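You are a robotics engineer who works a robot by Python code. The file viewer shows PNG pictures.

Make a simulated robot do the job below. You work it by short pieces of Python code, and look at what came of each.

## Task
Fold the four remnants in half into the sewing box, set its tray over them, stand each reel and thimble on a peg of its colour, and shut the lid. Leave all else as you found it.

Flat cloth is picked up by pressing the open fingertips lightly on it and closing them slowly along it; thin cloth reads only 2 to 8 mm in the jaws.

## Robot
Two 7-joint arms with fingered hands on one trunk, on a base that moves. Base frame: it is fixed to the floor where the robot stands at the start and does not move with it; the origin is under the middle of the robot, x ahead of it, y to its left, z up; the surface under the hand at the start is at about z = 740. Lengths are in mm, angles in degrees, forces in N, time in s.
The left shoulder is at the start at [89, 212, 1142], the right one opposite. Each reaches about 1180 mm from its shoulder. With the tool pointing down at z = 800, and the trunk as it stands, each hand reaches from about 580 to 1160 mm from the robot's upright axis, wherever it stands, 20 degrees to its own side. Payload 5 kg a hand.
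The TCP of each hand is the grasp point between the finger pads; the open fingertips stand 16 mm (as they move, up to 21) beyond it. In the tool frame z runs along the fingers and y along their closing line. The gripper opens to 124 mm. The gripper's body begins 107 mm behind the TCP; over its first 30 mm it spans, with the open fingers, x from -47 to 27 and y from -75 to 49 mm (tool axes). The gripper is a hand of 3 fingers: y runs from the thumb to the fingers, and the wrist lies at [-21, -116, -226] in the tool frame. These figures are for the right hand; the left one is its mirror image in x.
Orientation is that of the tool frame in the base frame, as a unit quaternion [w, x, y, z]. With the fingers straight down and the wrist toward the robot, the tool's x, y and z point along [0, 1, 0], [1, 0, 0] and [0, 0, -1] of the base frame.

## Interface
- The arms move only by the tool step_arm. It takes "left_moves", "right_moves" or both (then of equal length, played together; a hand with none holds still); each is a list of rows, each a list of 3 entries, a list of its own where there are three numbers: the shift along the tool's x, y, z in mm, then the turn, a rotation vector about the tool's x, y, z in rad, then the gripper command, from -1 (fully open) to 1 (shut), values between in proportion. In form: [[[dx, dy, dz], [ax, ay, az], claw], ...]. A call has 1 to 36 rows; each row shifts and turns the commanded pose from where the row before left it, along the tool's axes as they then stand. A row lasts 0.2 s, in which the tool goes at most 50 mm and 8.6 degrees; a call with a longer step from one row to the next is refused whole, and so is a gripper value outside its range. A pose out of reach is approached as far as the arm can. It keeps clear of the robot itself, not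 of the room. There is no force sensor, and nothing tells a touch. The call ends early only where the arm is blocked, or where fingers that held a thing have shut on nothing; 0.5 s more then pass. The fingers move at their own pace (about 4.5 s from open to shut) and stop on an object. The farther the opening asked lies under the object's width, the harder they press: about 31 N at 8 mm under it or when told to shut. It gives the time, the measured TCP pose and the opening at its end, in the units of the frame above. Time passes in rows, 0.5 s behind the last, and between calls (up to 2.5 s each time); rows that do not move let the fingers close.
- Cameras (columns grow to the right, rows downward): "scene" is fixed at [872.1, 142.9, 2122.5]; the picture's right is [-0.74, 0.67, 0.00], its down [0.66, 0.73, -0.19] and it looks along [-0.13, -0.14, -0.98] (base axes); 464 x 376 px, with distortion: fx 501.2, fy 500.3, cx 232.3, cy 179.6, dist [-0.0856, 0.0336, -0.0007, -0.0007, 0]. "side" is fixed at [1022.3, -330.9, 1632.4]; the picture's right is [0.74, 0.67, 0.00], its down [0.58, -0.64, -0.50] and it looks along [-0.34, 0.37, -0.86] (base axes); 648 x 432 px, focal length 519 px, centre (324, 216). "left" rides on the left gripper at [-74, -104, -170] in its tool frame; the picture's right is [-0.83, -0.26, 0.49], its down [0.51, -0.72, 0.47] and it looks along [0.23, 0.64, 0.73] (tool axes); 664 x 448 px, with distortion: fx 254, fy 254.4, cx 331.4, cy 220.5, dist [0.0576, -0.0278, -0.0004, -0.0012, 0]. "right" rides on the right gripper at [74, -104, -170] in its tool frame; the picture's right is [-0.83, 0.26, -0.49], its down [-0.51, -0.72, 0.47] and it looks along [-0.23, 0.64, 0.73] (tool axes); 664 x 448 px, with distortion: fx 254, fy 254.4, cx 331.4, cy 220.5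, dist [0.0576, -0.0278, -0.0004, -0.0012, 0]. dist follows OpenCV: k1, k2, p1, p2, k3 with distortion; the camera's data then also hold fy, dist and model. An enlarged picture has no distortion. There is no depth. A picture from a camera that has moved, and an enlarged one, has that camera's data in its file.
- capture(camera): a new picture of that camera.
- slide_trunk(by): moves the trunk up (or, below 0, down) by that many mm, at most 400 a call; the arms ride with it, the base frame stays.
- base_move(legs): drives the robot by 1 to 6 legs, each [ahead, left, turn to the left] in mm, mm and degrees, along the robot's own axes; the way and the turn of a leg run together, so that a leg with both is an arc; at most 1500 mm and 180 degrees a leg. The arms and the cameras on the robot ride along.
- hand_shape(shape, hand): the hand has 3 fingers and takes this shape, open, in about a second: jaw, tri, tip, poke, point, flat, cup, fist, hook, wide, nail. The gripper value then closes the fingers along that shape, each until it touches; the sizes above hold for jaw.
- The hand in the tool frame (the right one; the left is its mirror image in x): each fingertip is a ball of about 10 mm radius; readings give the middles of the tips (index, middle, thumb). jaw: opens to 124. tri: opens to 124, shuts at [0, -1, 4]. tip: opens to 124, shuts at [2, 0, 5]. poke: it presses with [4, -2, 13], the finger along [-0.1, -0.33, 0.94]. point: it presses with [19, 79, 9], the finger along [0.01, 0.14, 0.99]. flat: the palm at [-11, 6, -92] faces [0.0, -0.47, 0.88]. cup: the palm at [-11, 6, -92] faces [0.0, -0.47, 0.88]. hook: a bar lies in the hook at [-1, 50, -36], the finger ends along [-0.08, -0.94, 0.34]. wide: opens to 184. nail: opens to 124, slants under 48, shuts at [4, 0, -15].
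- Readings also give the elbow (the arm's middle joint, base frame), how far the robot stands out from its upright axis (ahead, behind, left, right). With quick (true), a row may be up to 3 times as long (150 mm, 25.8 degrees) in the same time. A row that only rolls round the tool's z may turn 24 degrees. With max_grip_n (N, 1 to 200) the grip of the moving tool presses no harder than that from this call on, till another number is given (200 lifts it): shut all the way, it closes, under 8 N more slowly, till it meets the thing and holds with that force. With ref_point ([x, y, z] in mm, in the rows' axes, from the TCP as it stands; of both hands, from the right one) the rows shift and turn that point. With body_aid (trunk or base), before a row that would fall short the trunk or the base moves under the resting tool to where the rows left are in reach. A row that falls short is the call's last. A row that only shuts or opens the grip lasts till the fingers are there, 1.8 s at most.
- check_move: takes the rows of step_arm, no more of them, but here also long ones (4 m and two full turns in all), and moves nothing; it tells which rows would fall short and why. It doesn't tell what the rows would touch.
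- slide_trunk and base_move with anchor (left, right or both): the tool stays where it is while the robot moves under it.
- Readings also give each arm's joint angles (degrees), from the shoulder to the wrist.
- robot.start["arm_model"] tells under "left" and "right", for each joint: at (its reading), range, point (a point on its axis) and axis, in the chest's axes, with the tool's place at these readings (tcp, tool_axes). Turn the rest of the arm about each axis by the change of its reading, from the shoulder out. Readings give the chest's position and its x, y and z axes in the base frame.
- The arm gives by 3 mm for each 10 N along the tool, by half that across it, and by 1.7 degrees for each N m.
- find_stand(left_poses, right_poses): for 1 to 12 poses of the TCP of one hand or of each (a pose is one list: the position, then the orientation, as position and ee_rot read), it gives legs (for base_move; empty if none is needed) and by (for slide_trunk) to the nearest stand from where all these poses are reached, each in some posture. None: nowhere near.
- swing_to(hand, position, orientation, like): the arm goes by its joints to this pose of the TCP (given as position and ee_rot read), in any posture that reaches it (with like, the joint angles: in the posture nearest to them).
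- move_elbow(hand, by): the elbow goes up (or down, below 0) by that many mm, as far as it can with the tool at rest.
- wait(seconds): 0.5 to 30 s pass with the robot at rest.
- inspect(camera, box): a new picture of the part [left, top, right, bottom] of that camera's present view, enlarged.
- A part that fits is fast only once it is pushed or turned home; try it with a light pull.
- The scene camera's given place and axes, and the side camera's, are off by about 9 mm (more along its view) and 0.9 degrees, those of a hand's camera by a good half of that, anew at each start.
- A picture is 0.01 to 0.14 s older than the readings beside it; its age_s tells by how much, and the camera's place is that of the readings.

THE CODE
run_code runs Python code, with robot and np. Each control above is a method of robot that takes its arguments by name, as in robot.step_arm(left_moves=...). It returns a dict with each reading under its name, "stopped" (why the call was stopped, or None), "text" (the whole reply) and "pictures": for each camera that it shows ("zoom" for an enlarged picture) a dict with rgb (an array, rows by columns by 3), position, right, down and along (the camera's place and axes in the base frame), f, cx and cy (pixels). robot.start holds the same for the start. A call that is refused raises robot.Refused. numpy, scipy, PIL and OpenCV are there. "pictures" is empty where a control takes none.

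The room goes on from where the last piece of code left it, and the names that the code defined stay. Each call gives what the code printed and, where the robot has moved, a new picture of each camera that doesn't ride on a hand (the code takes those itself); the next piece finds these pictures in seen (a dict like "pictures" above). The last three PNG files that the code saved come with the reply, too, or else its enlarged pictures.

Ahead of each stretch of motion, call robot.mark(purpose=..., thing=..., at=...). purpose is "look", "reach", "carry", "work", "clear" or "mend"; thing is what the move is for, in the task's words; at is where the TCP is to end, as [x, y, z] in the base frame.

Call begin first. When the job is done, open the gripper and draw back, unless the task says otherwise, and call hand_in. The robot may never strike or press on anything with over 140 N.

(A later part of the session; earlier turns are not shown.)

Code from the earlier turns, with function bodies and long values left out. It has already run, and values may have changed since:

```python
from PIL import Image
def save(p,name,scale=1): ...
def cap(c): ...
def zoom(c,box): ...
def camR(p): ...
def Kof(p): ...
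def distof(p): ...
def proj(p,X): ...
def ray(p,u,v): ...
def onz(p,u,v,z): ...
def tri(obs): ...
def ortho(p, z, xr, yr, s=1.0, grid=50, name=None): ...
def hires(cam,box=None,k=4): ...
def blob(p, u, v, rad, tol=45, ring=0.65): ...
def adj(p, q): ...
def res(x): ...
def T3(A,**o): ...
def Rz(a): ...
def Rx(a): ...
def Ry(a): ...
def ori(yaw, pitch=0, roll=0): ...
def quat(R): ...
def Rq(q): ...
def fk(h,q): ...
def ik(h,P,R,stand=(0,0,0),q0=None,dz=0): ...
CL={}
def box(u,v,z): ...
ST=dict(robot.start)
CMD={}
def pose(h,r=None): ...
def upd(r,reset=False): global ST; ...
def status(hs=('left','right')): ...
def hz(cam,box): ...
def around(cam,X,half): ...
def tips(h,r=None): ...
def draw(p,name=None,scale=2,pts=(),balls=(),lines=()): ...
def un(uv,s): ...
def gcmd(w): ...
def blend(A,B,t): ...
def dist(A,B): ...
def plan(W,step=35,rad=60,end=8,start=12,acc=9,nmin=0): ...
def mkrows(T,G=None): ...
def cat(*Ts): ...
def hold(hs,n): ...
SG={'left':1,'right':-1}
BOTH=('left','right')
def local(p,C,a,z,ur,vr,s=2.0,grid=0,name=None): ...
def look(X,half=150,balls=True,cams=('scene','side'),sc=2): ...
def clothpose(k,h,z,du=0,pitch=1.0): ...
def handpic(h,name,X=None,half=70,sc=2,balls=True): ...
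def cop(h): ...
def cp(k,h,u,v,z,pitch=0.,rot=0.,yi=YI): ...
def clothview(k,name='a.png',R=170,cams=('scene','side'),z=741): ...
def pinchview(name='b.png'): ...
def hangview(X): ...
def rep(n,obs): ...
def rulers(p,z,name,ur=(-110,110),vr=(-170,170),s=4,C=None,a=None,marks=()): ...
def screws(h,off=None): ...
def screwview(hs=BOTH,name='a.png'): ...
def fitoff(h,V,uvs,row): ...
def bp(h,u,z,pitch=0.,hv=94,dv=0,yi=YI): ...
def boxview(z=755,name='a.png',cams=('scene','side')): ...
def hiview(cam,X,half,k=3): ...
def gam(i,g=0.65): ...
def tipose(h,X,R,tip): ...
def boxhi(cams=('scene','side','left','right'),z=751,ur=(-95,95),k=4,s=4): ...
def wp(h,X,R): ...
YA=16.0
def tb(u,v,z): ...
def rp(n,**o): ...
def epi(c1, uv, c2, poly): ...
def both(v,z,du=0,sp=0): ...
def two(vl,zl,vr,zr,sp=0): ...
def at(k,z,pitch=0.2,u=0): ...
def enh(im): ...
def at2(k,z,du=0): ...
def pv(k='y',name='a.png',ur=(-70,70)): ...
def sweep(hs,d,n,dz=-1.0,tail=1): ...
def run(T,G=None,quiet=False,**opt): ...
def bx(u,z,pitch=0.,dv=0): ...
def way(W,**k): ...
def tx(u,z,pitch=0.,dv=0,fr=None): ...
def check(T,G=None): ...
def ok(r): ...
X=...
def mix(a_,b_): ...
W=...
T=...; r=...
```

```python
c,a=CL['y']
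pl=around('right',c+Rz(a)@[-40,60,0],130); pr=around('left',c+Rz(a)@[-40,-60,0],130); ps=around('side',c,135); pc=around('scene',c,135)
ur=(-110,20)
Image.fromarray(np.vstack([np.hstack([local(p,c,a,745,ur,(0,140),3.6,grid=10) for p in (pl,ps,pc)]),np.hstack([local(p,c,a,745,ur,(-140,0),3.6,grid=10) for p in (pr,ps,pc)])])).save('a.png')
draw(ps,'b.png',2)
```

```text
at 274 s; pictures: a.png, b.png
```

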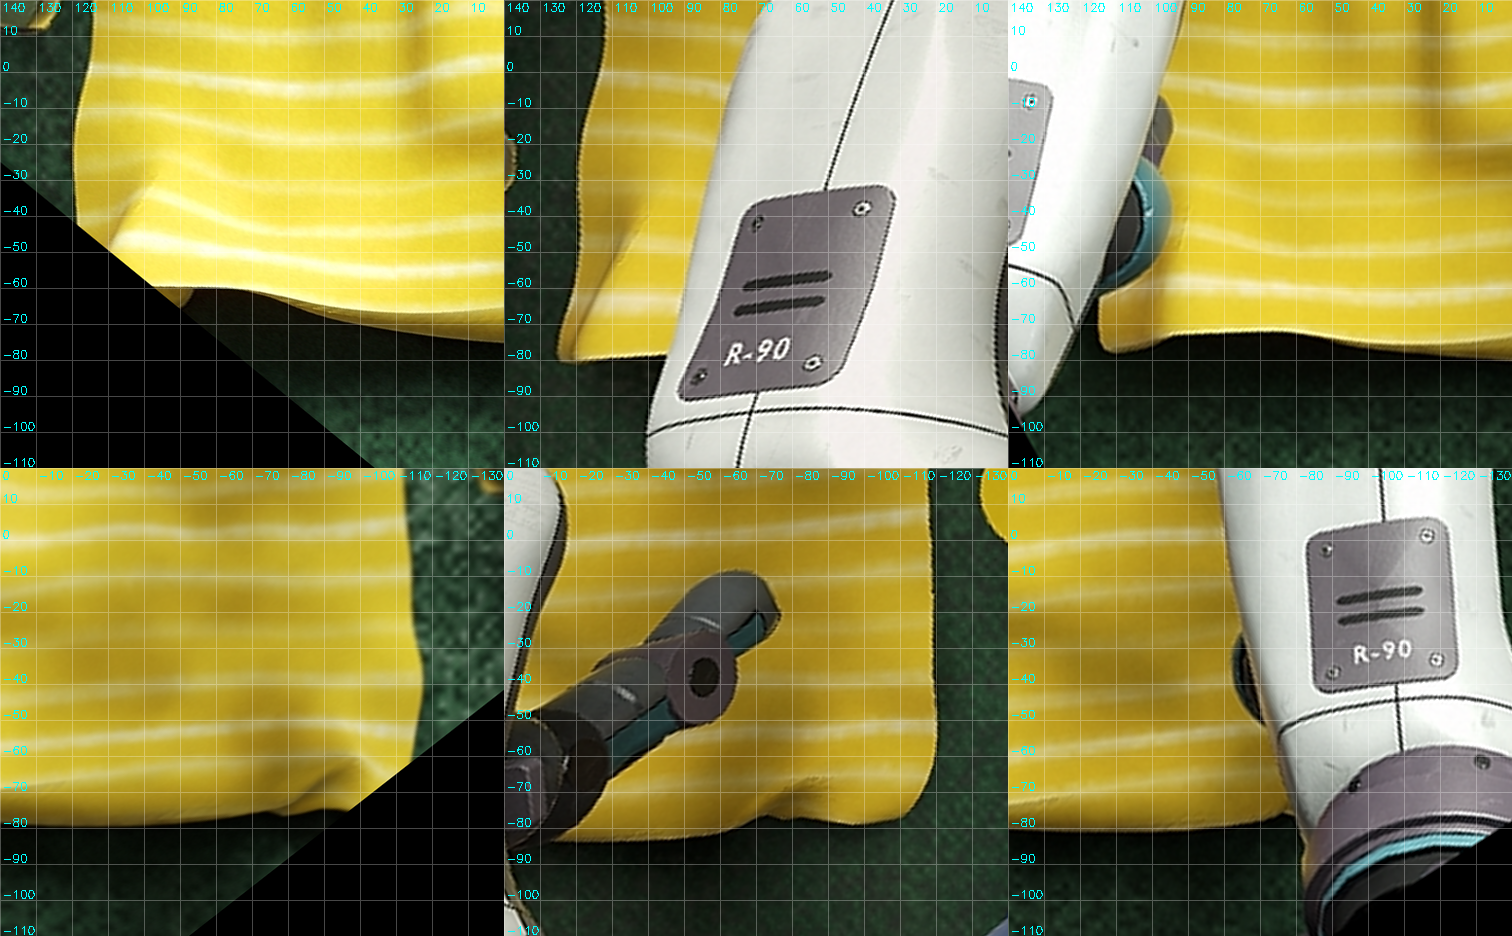

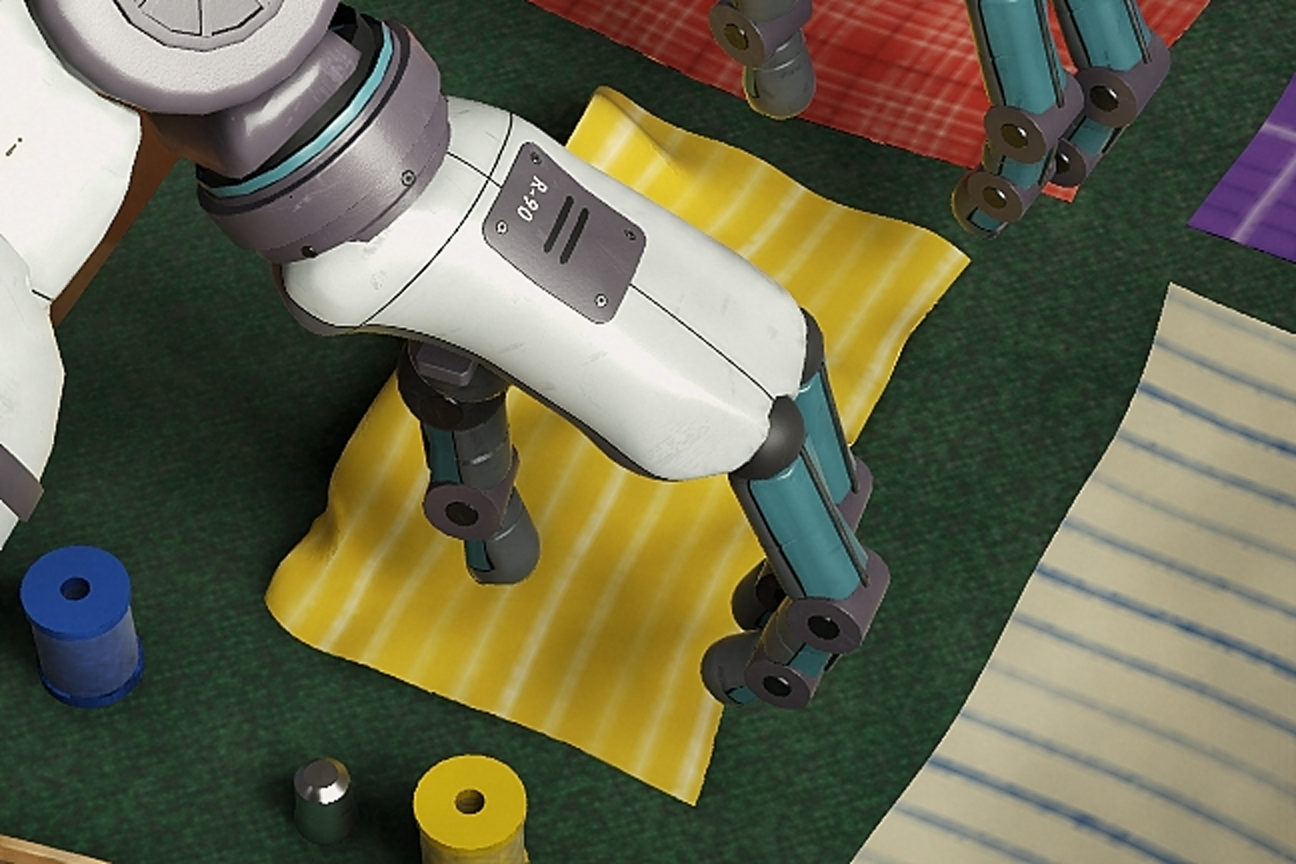

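```python
HV={'left':94,'right':-93}; UU={'left':-57,'right':-56.5}; PI={'left':0.6,'right':0.4}; OP={'left':35,'right':48}
W=[at2('y',30),at2('y',-1.0)]
T=way(W,step=22,rad=25,start=8,end=2,acc=5); r=check(T)
for h in BOTH: print(ik(h,*at2('y',0,du=-20)[h],stand=(-53.1,-36.5,11.4),q0=ST[h+'_joint angles'])[:3])
if ok(r):
    robot.mark(purpose='reach',thing='yellow remnant',at=W[-1]['left'][0].tolist())
    run(T,{h:gcmd(OP[h]) for h in BOTH}); cop('left'); cop('right'); pv(ur=(-120,20)); pinchview()
```

```text
11 rows: every row is in reach

(array([ 89.17,  69.64, -80.11, 141.34,  28.65, -74.31,  77.08]), np.float64(0.001970920119658251), np.float64(2.660411910993929))
(array([ 90.55,  32.98, -80.77, 131.54,  25.92, -94.32,  78.13]), np.float64(0.013940143541338363), np.float64(12.457095306311459))
t 276.3 stopped None base [-53.1, -36.5, 11.4] chest [16.5, -19.0, 1153.5]
  left [456.2 288.9 758.4] meas-cmd [ 0.05 -0.47  0.7 ] rot [-0.31  0.17 -0.1 ] gap 34.6 tips [[-8.9, 27.6, 4.6], [15.1, 26.6, 5.9], [-0.4, -27.5, 3.4]] q [90.0, 68.0, -80.0, 139.0, 30.0, -73.0, 76.0]
  right [508.5 117.3 758.7] meas-cmd [0.93 0.25 0.4 ] rot [ 0.14  0.18 -0.08] gap 48.6 tips [[8.2, 33.1, 5.6], [-16.3, 33.3, 5.4], [0.2, -34.6, 2.9]] q [79.0, 30.0, -67.0, 129.0, 22.0, -97.0, 66.0]
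left F~ 2.3 turn in tool axes [ 0.22 -0.28  0.09] centre of pressure y~ -55
right F~ 1.3 turn in tool axes [0.12 0.19 0.08] centre of pressure y~ -51
left [[-30.6, 81.7, 10.6], [-29.0, 105.7, 9.2], [-84.4, 96.0, 11.4]]
right [[-23.4, -81.4, 10.7], [-20.7, -105.8, 10.8], [-90.0, -96.4, 13.0]]
at 276 s; pictures: scene, side, a.png, b.png
```

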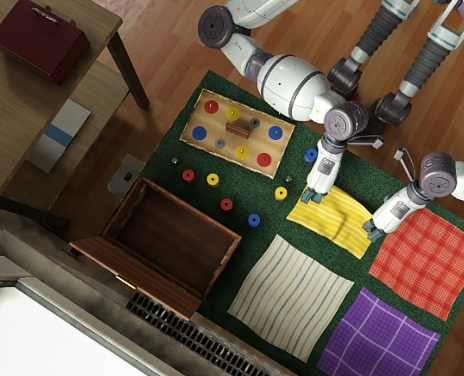

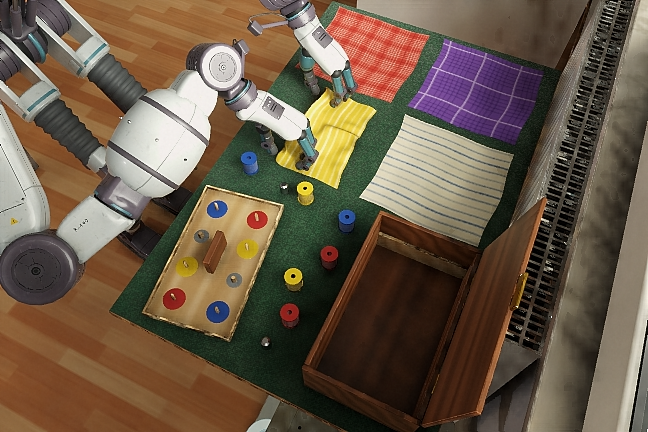

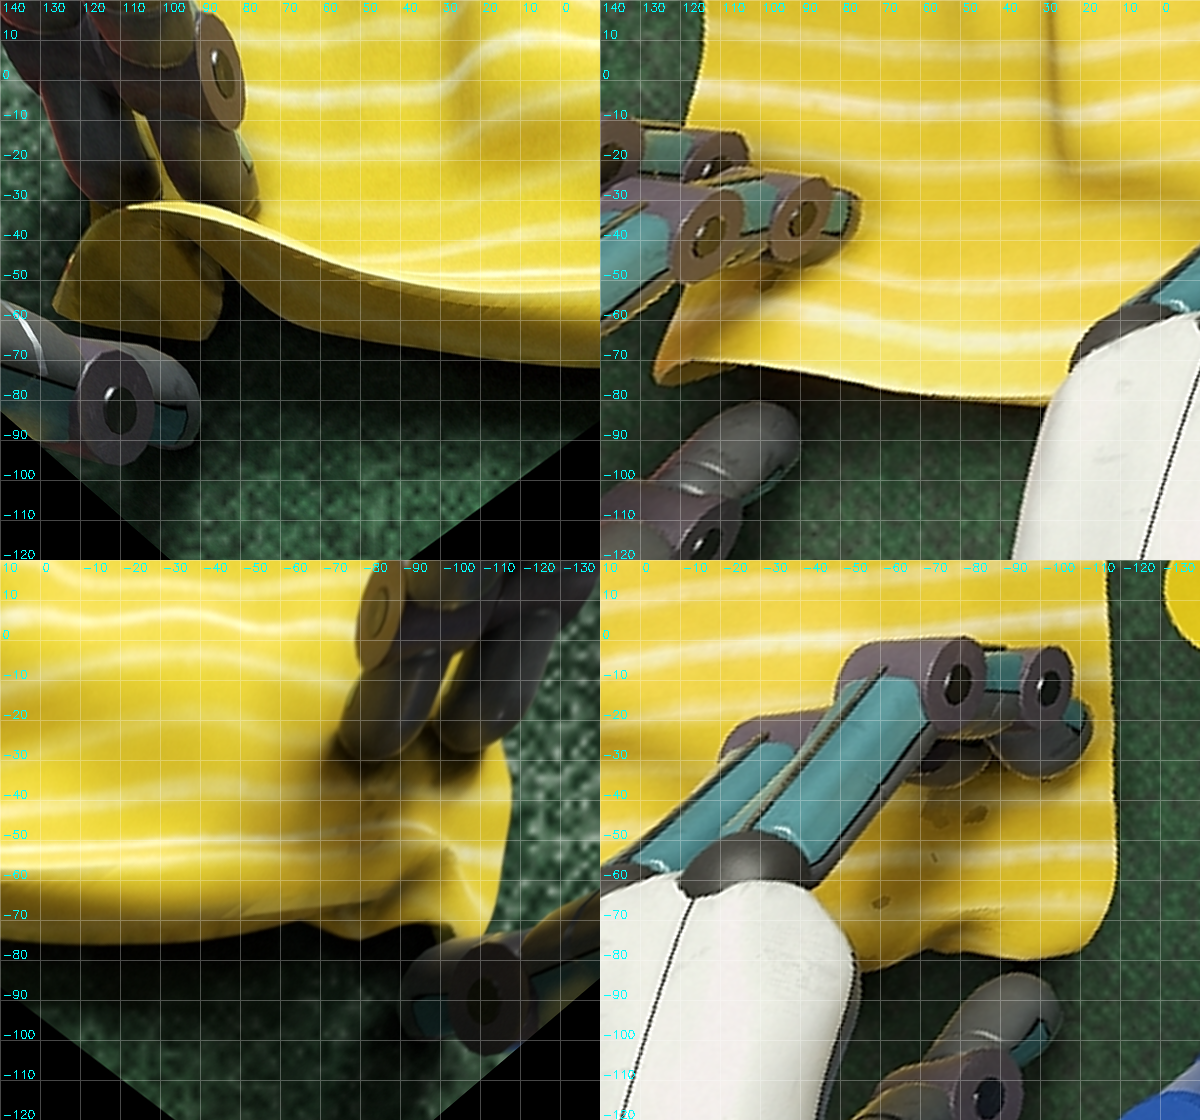

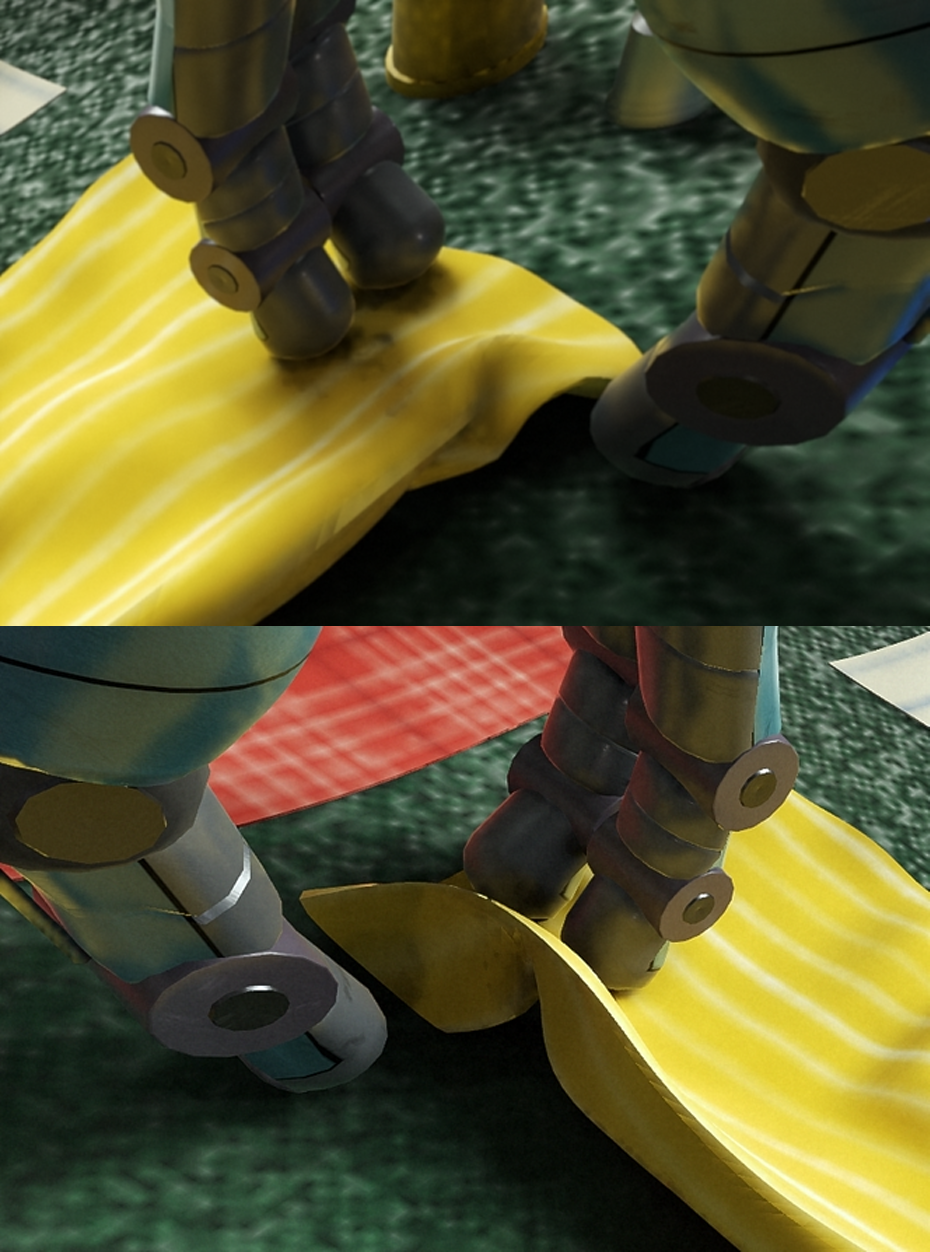

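```python
def sweep2(D,dz,tail=1):
    T={}; N={h:max(2,int(round(abs(d)/2.76))) for h,d in D.items()}; n=max(N.values())+tail
    for h,d in D.items():
        P,R=CMD[h]; y=R[:,1].copy(); y[2]=0; y/=np.linalg.norm(y)
        T[h]=[(P-y*d*min(1,(i+1)/N[h])+[0,0,dz[h]*min(1,(i+1)/2)],R) for i in range(n)]
    return T
robot.mark(purpose='work',thing='yellow remnant: pinch the crease',at=at2('y',-1,du=-10)['left'][0].tolist())
run(sweep2({'left':9,'right':22},{'left':0,'right':-1.2}),1); cop('left'); cop('right'); pv(ur=(-120,20)); pinchview()
```

```text
t 278.6 stopped None base [-53.2, -36.5, 11.4] chest [15.9, -19.2, 1153.6]
  left [446.2 286.7 759.1] meas-cmd [-1.09 -1.11  1.4 ] rot [-0.31  0.17 -0.1 ] gap 0.0 tips [[-8.3, 6.4, 6.1], [16.3, 1.4, 4.9], [-0.6, -11.6, 4.4]] q [90.0, 69.0, -80.0, 140.0, 30.0, -74.0, 76.0]
  right [488.5 110.3 759.3] meas-cmd [1.32 1.49 2.2 ] rot [ 0.48  0.08 -0.08] gap 16.4 tips [[8.2, 22.6, 4.7], [-16.1, 19.0, 4.8], [0.0, -15.6, 3.9]] q [78.0, 31.0, -68.0, 132.0, 21.0, -98.0, 68.0]
left F~ 4.7 turn in tool axes [ 0.22 -0.28  0.09] centre of pressure y~ -27
right F~ 7.3 turn in tool axes [-0.11  0.48  0.08] centre of pressure y~ 8
left [[-61.8, 85.2, 9.7], [-64.1, 110.2, 10.7], [-78.9, 94.8, 11.2]]
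right [[-55.0, -83.7, 12.3], [-56.1, -108.2, 11.9], [-92.2, -95.8, 12.7]]
at 280 s; pictures: scene, side, a.png, b.png
```

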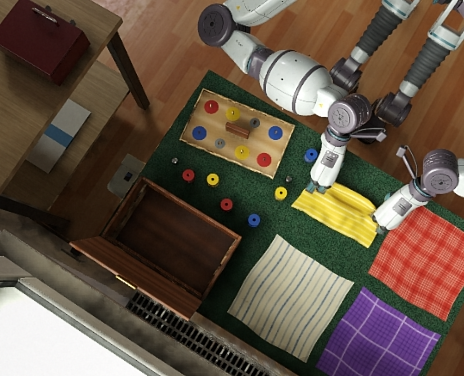

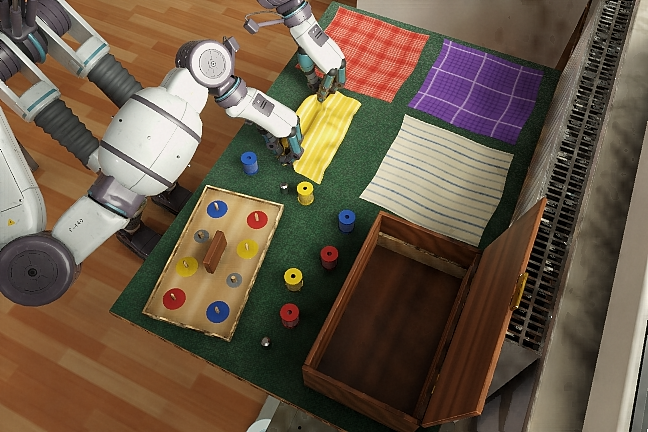

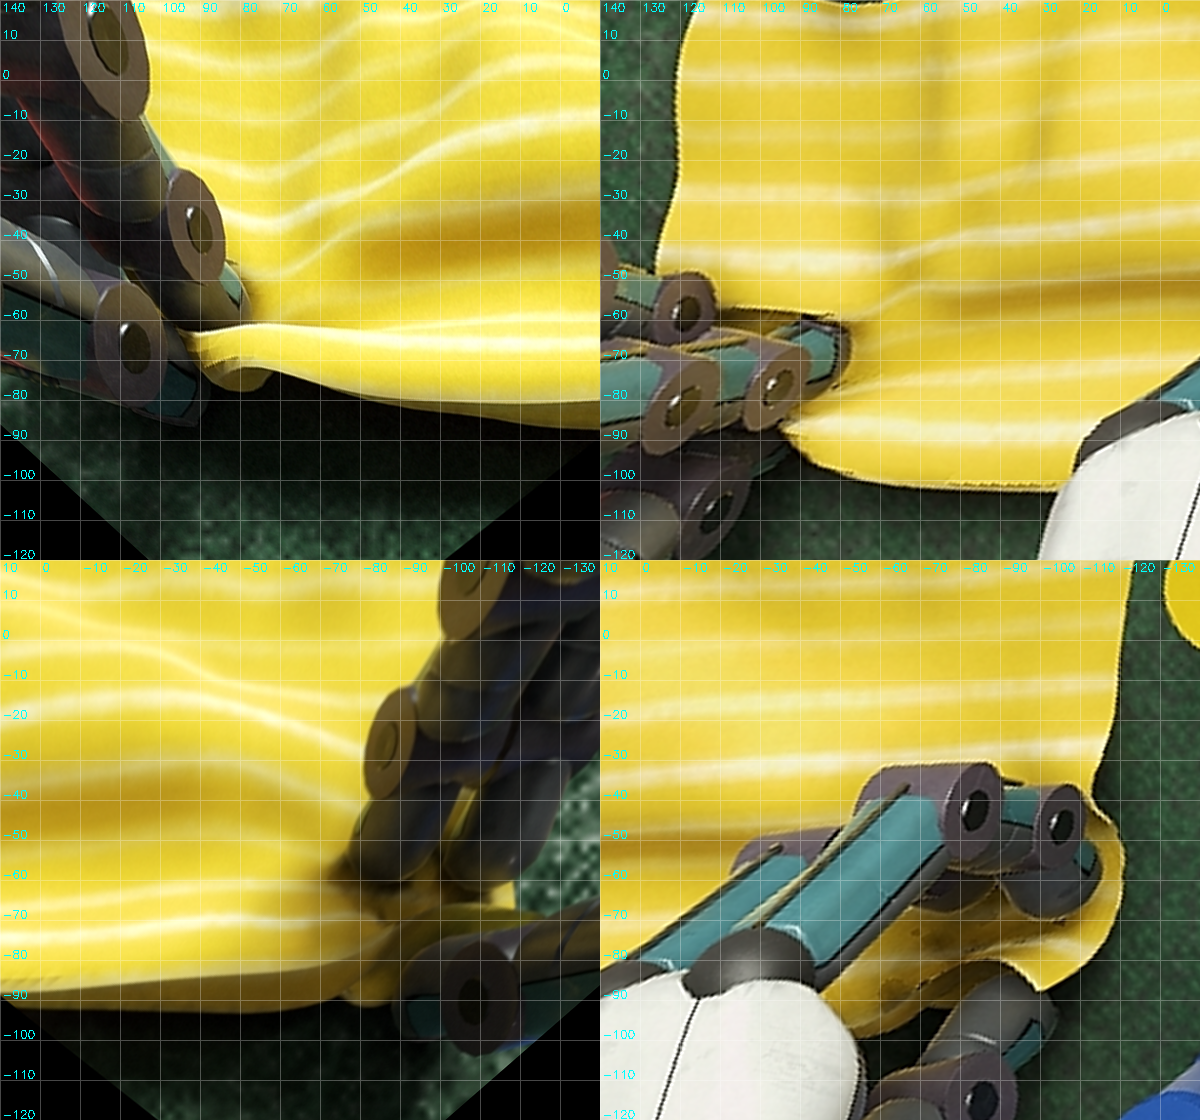

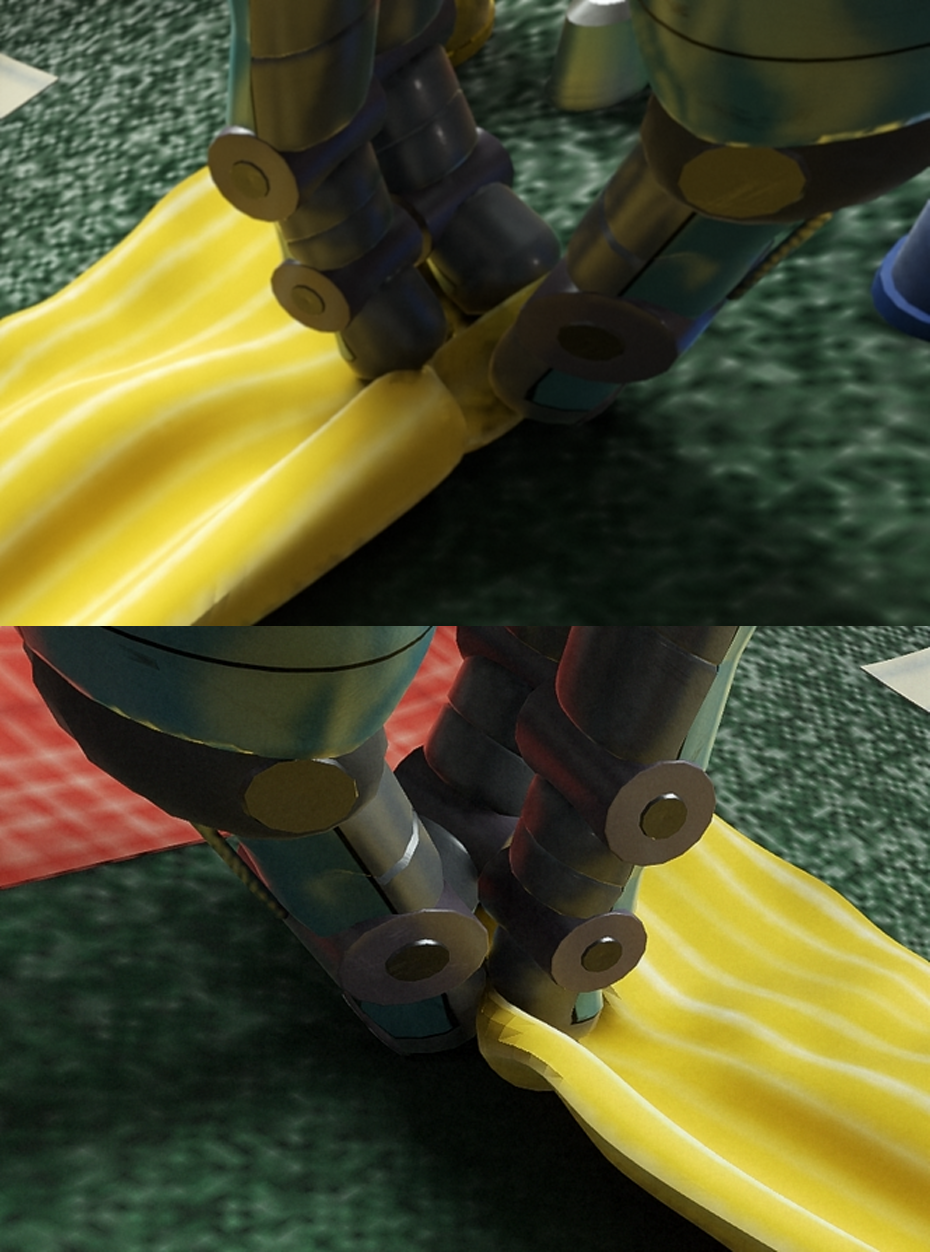

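```python
P,R=CMD['right']
run({'right':[(P+[0,0,1.5],R),(P+[0,0,2.5],R),(P+[0,0,2.5],R),(P+[0,0,2.5],R)]},1); cop('right'); pv(ur=(-120,20)); pinchview()
```

```text
t 282.4 stopped None base [-53.1, -36.5, 11.4] chest [16.4, -18.9, 1153.6]
  right [488.2 109.3 759.1] meas-cmd [ 1.02  0.49 -0.5 ] rot [ 0.2   0.27 -0.08] gap 4.4 tips [[9.7, 17.8, 4.3], [-15.6, 12.7, 2.6], [-0.2, 0.8, 0.8]] q [78.0, 31.0, -68.0, 132.0, 21.0, -98.0, 68.0]
right F~ -1.7 turn in tool axes [0.18 0.29 0.08] centre of pressure y~ -105
left [[-64.6, 84.8, 10.3], [-65.6, 111.8, 11.2], [-79.3, 96.6, 10.2]]
right [[-60.5, -83.6, 12.3], [-63.0, -109.3, 13.9], [-76.4, -95.2, 15.7]]
at 284 s; pictures: scene, side, a.png, b.png
```

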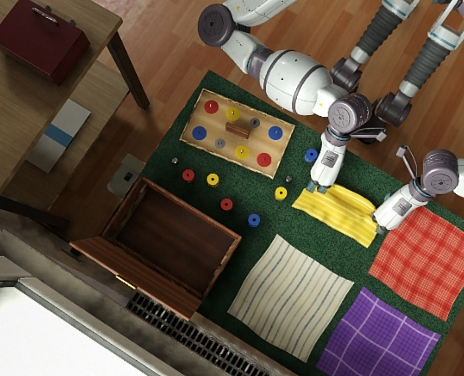

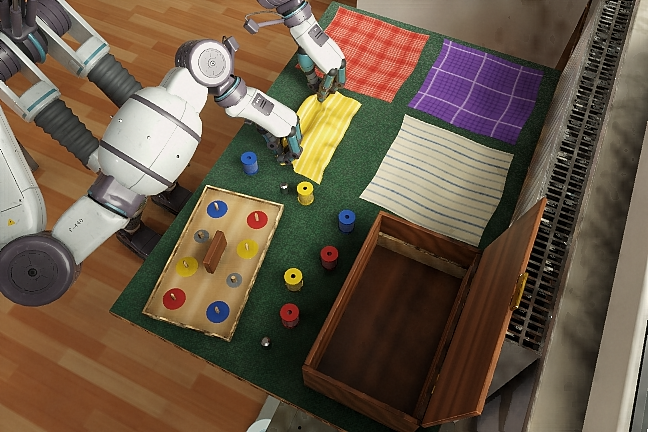

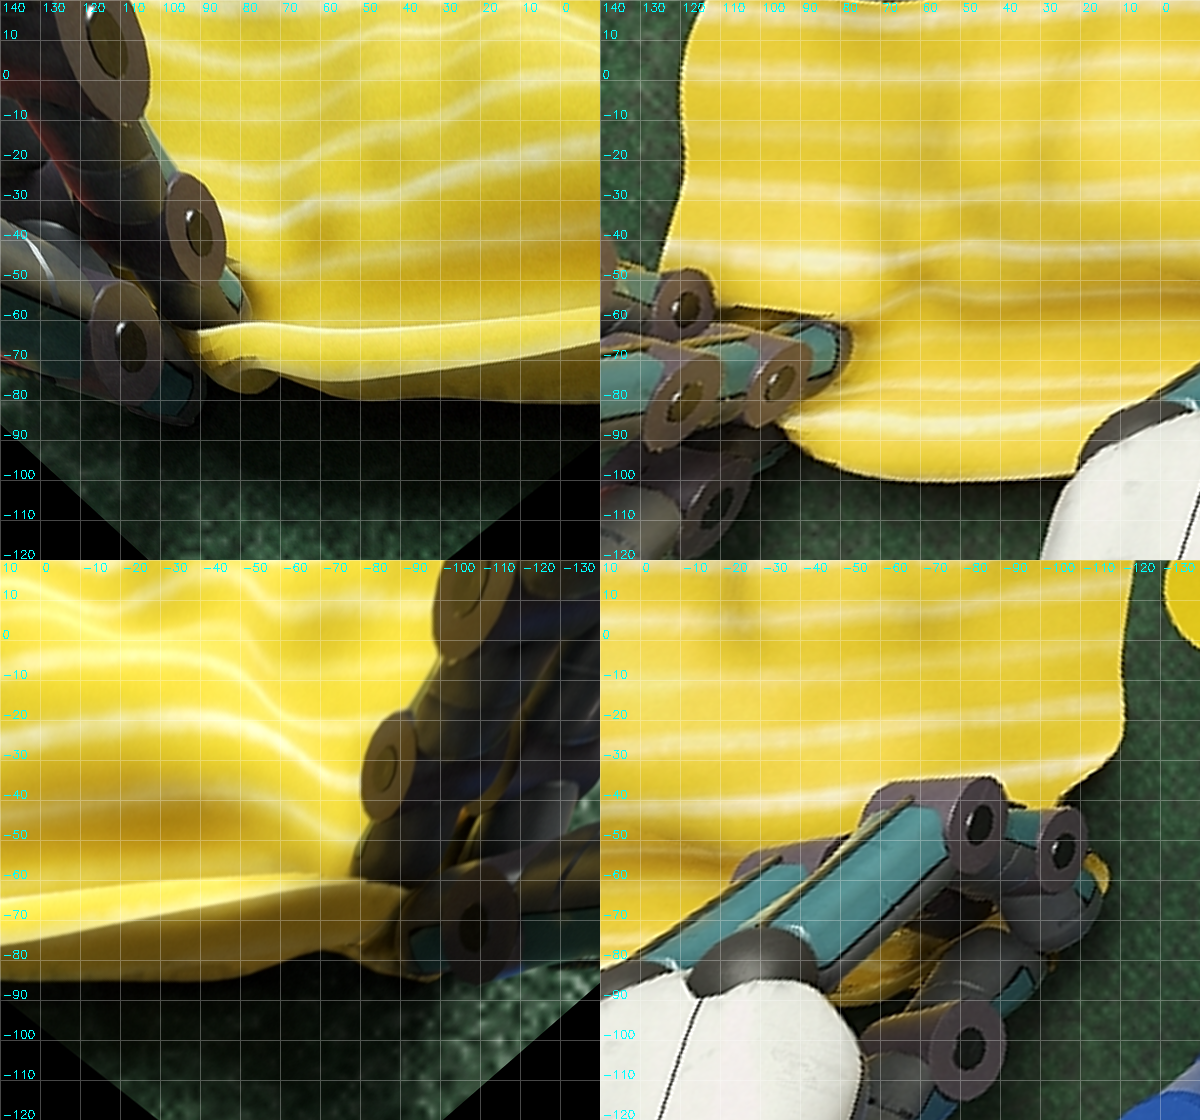

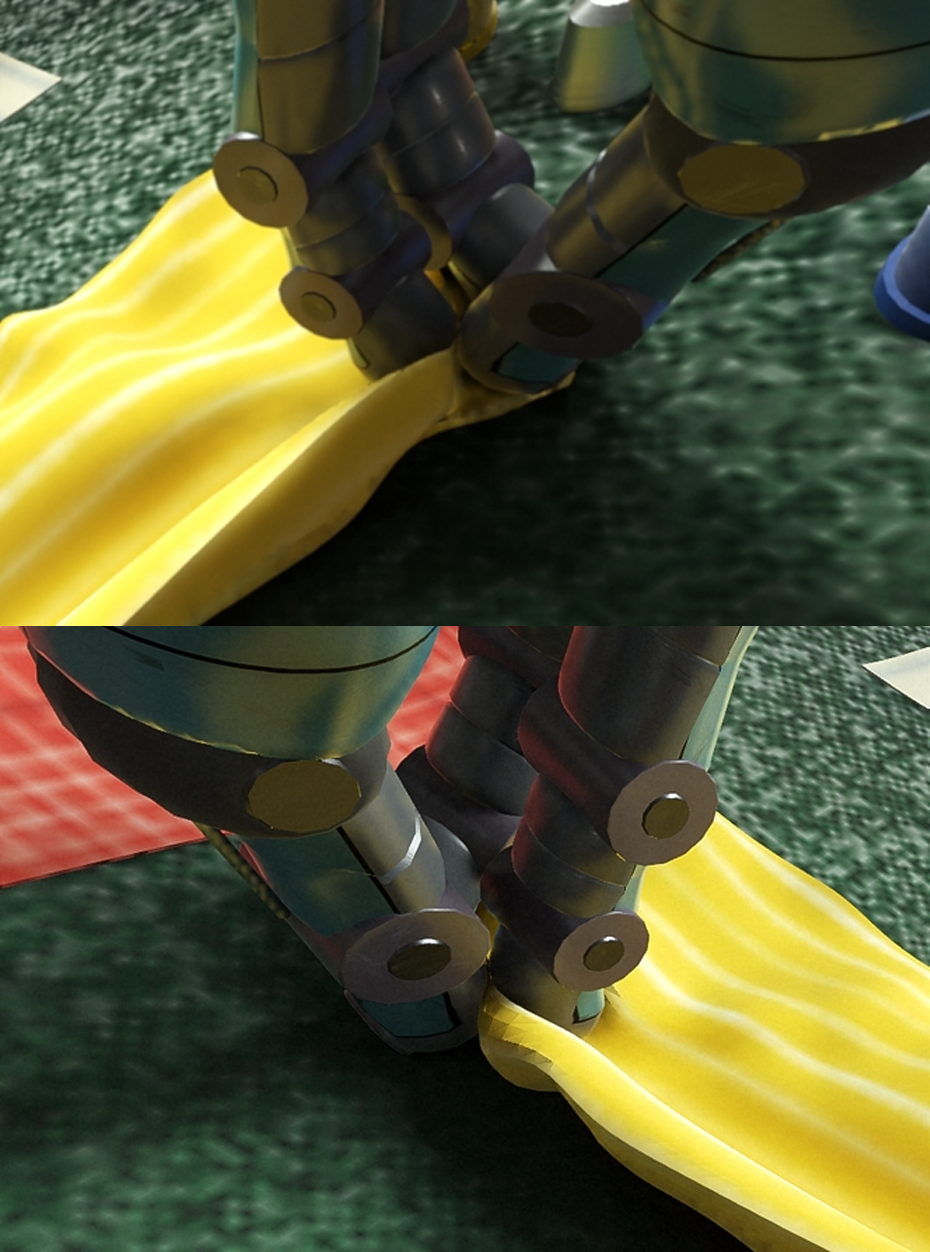

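```python
robot.mark(purpose='carry',thing='yellow remnant',at=(CMD['left'][0]+[0,0,25]).tolist())
run(plan({h:[(CMD[h][0]+Rz(YA)@[8,0,25],CMD[h][1])] for h in BOTH},step=10,start=3,acc=1.5,end=6)); pinchview(); draw(around('side',c+Rz(a)@[-50,0,0],130),'c.png',2)
```

```text
t 285.3 stopped None base [-53.1, -36.5, 11.4] chest [16.6, -18.7, 1153.5]
  left [454.1 290.  782.2] meas-cmd [-0.88 -0.02 -0.5 ] rot [-0.4   0.24 -0.02] gap 0.0 tips [[-9.4, 3.5, 5.1], [17.4, -0.4, 4.0], [0.8, -12.4, 5.0]] q [93.0, 69.0, -79.0, 140.0, 34.0, -75.0, 75.0]
  right [496.3 111.8 783.9] meas-cmd [ 1.43  0.78 -0.7 ] rot [ 0.04  0.24 -0.08] gap 4.4 tips [[9.7, 17.8, 4.3], [-15.6, 12.7, 2.6], [-0.2, 0.8, 0.8]] q [80.0, 30.0, -66.0, 132.0, 24.0, -100.0, 67.0]
at 286 s; pictures: scene, side, b.png, c.png
```

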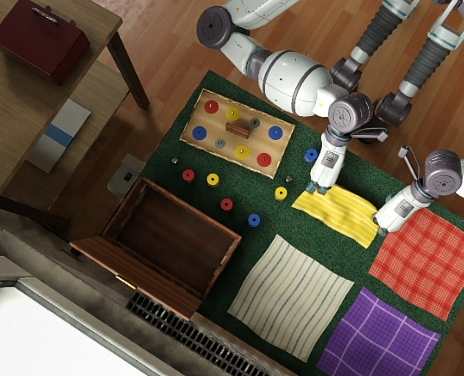

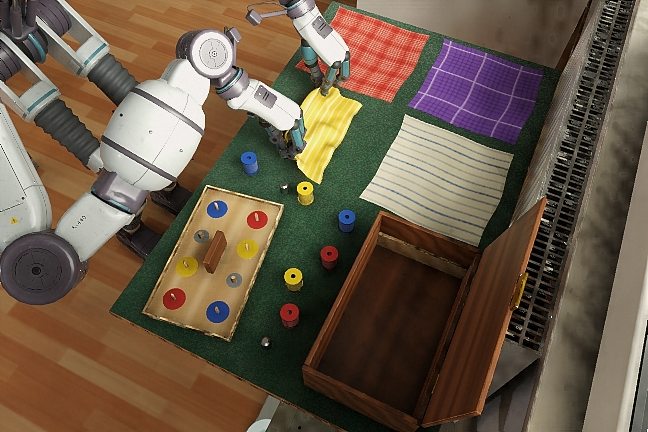

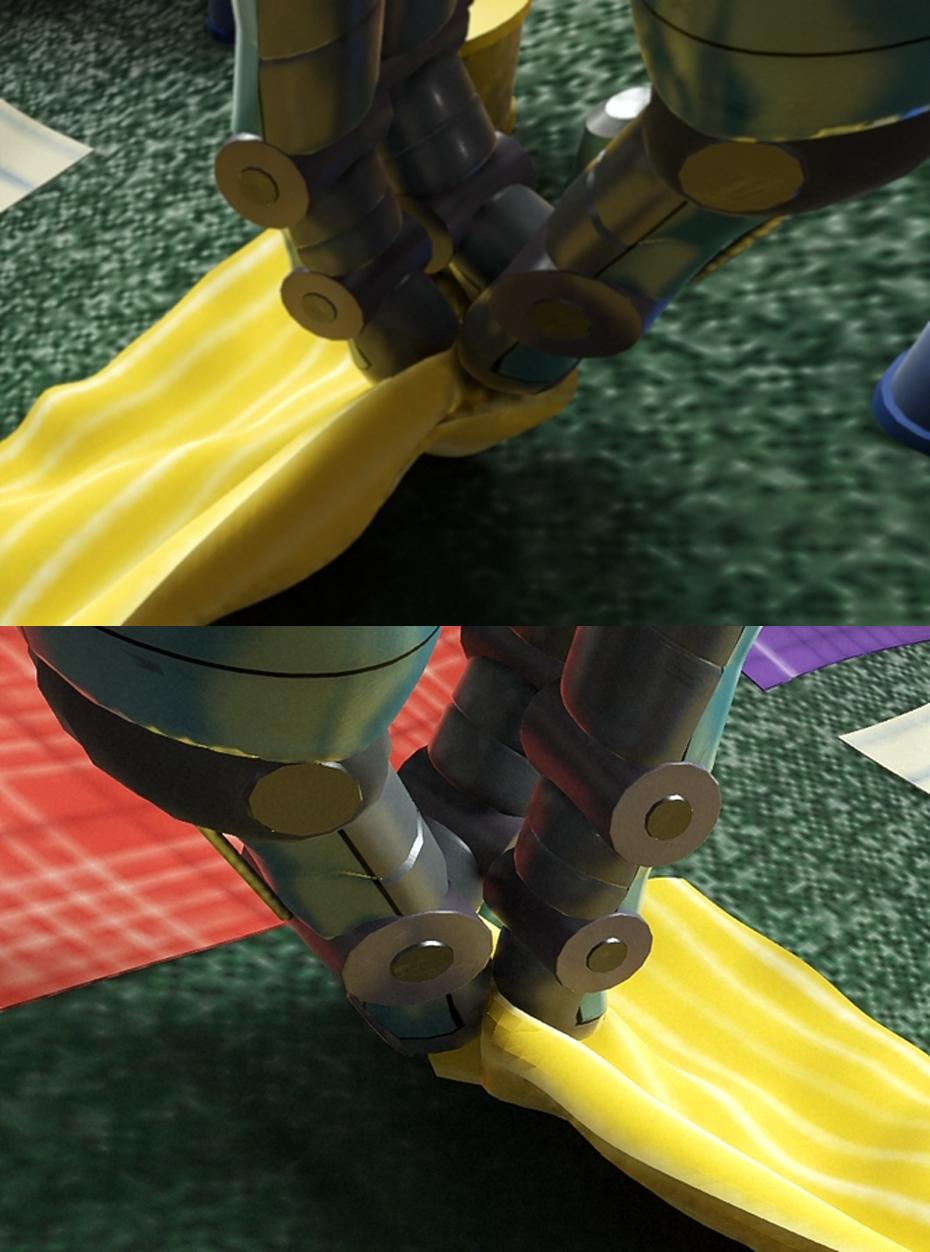

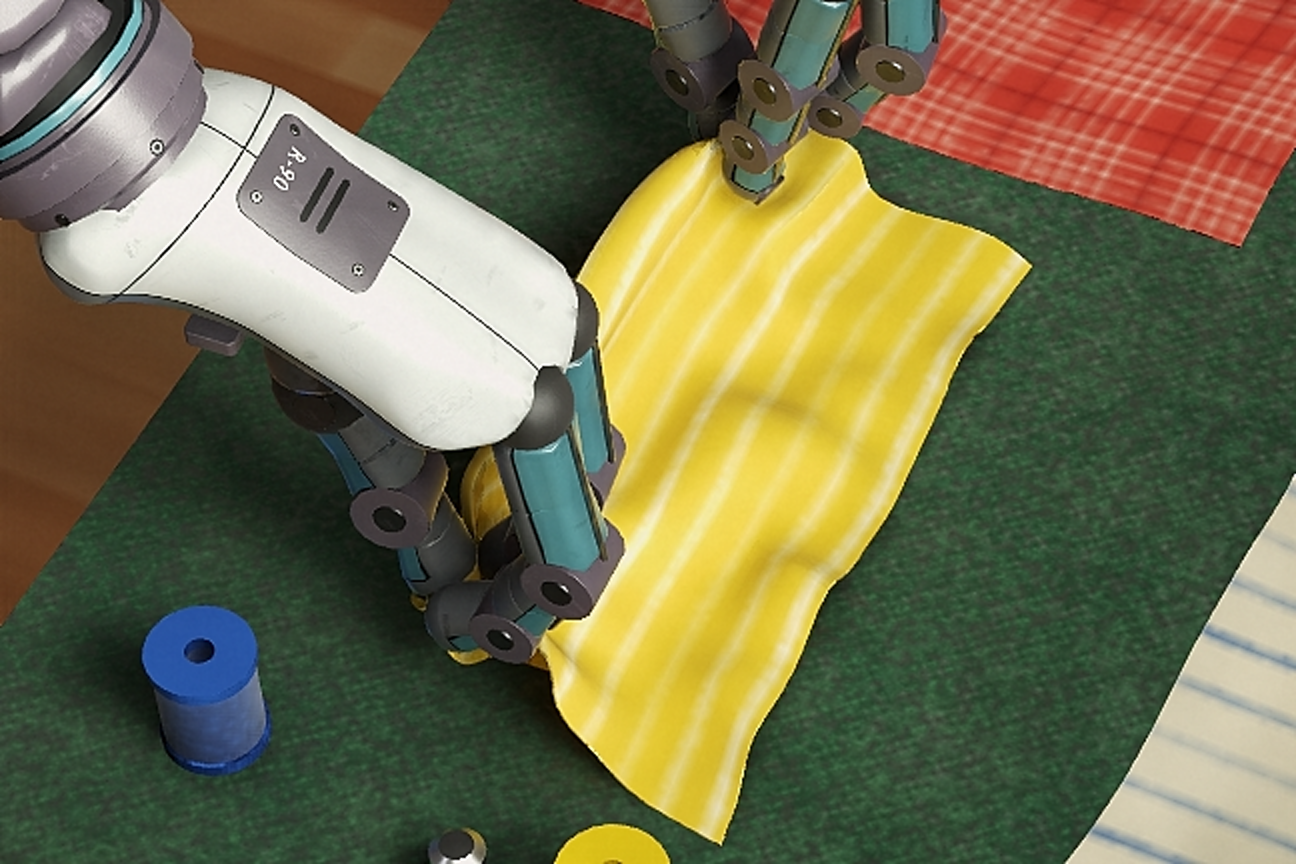

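```python
GO={'left':(-5,96),'right':(8,-96)}
W=[tx(10,840,1),tx(70,915,1)]
T=way(W,step=20,rad=30,start=4,acc=3,end=5); r=check(T)
if ok(r):
    robot.mark(purpose='carry',thing='yellow remnant',at=W[-1]['left'][0].tolist())
    run(T); X=tb(70,0,850)
    VV={'left':around('left',X+Rz(YA)@[0,-10,10],150),'right':around('right',X+Rz(YA)@[0,10,10],150),'side':around('side',X,160),'scene':around('scene',X,150)}
    draw(VV['left'],'a.png',2); draw(VV['right'],'b.png',2); draw(VV['side'],'c.png',2)
```

```text
15 rows: every row is in reach

t 290.7 stopped None base [-53.1, -36.5, 11.4] chest [16.5, -18.7, 1153.8]
  left [544.5 316.6 917.3] meas-cmd [ 0.35  0.46 -0.19] rot [ 0.04  0.35 -0.02] gap 0.0 tips [[-9.4, 3.5, 5.1], [17.4, -0.4, 4.0], [0.9, -11.3, 4.9]] q [106.0, 64.0, -71.0, 131.0, 53.0, -80.0, 64.0]
  right [585.2 135.5 915.8] meas-cmd [ 1.07  0.48 -0.66] rot [-0.13  0.07  0.02] gap 4.4 tips [[9.7, 17.8, 4.3], [-15.6, 12.7, 2.6], [-0.2, 0.8, 0.8]] q [92.0, 25.0, -57.0, 123.0, 37.0, -104.0, 60.0]
at 291 s; pictures: scene, side, a.png, b.png, c.png
```

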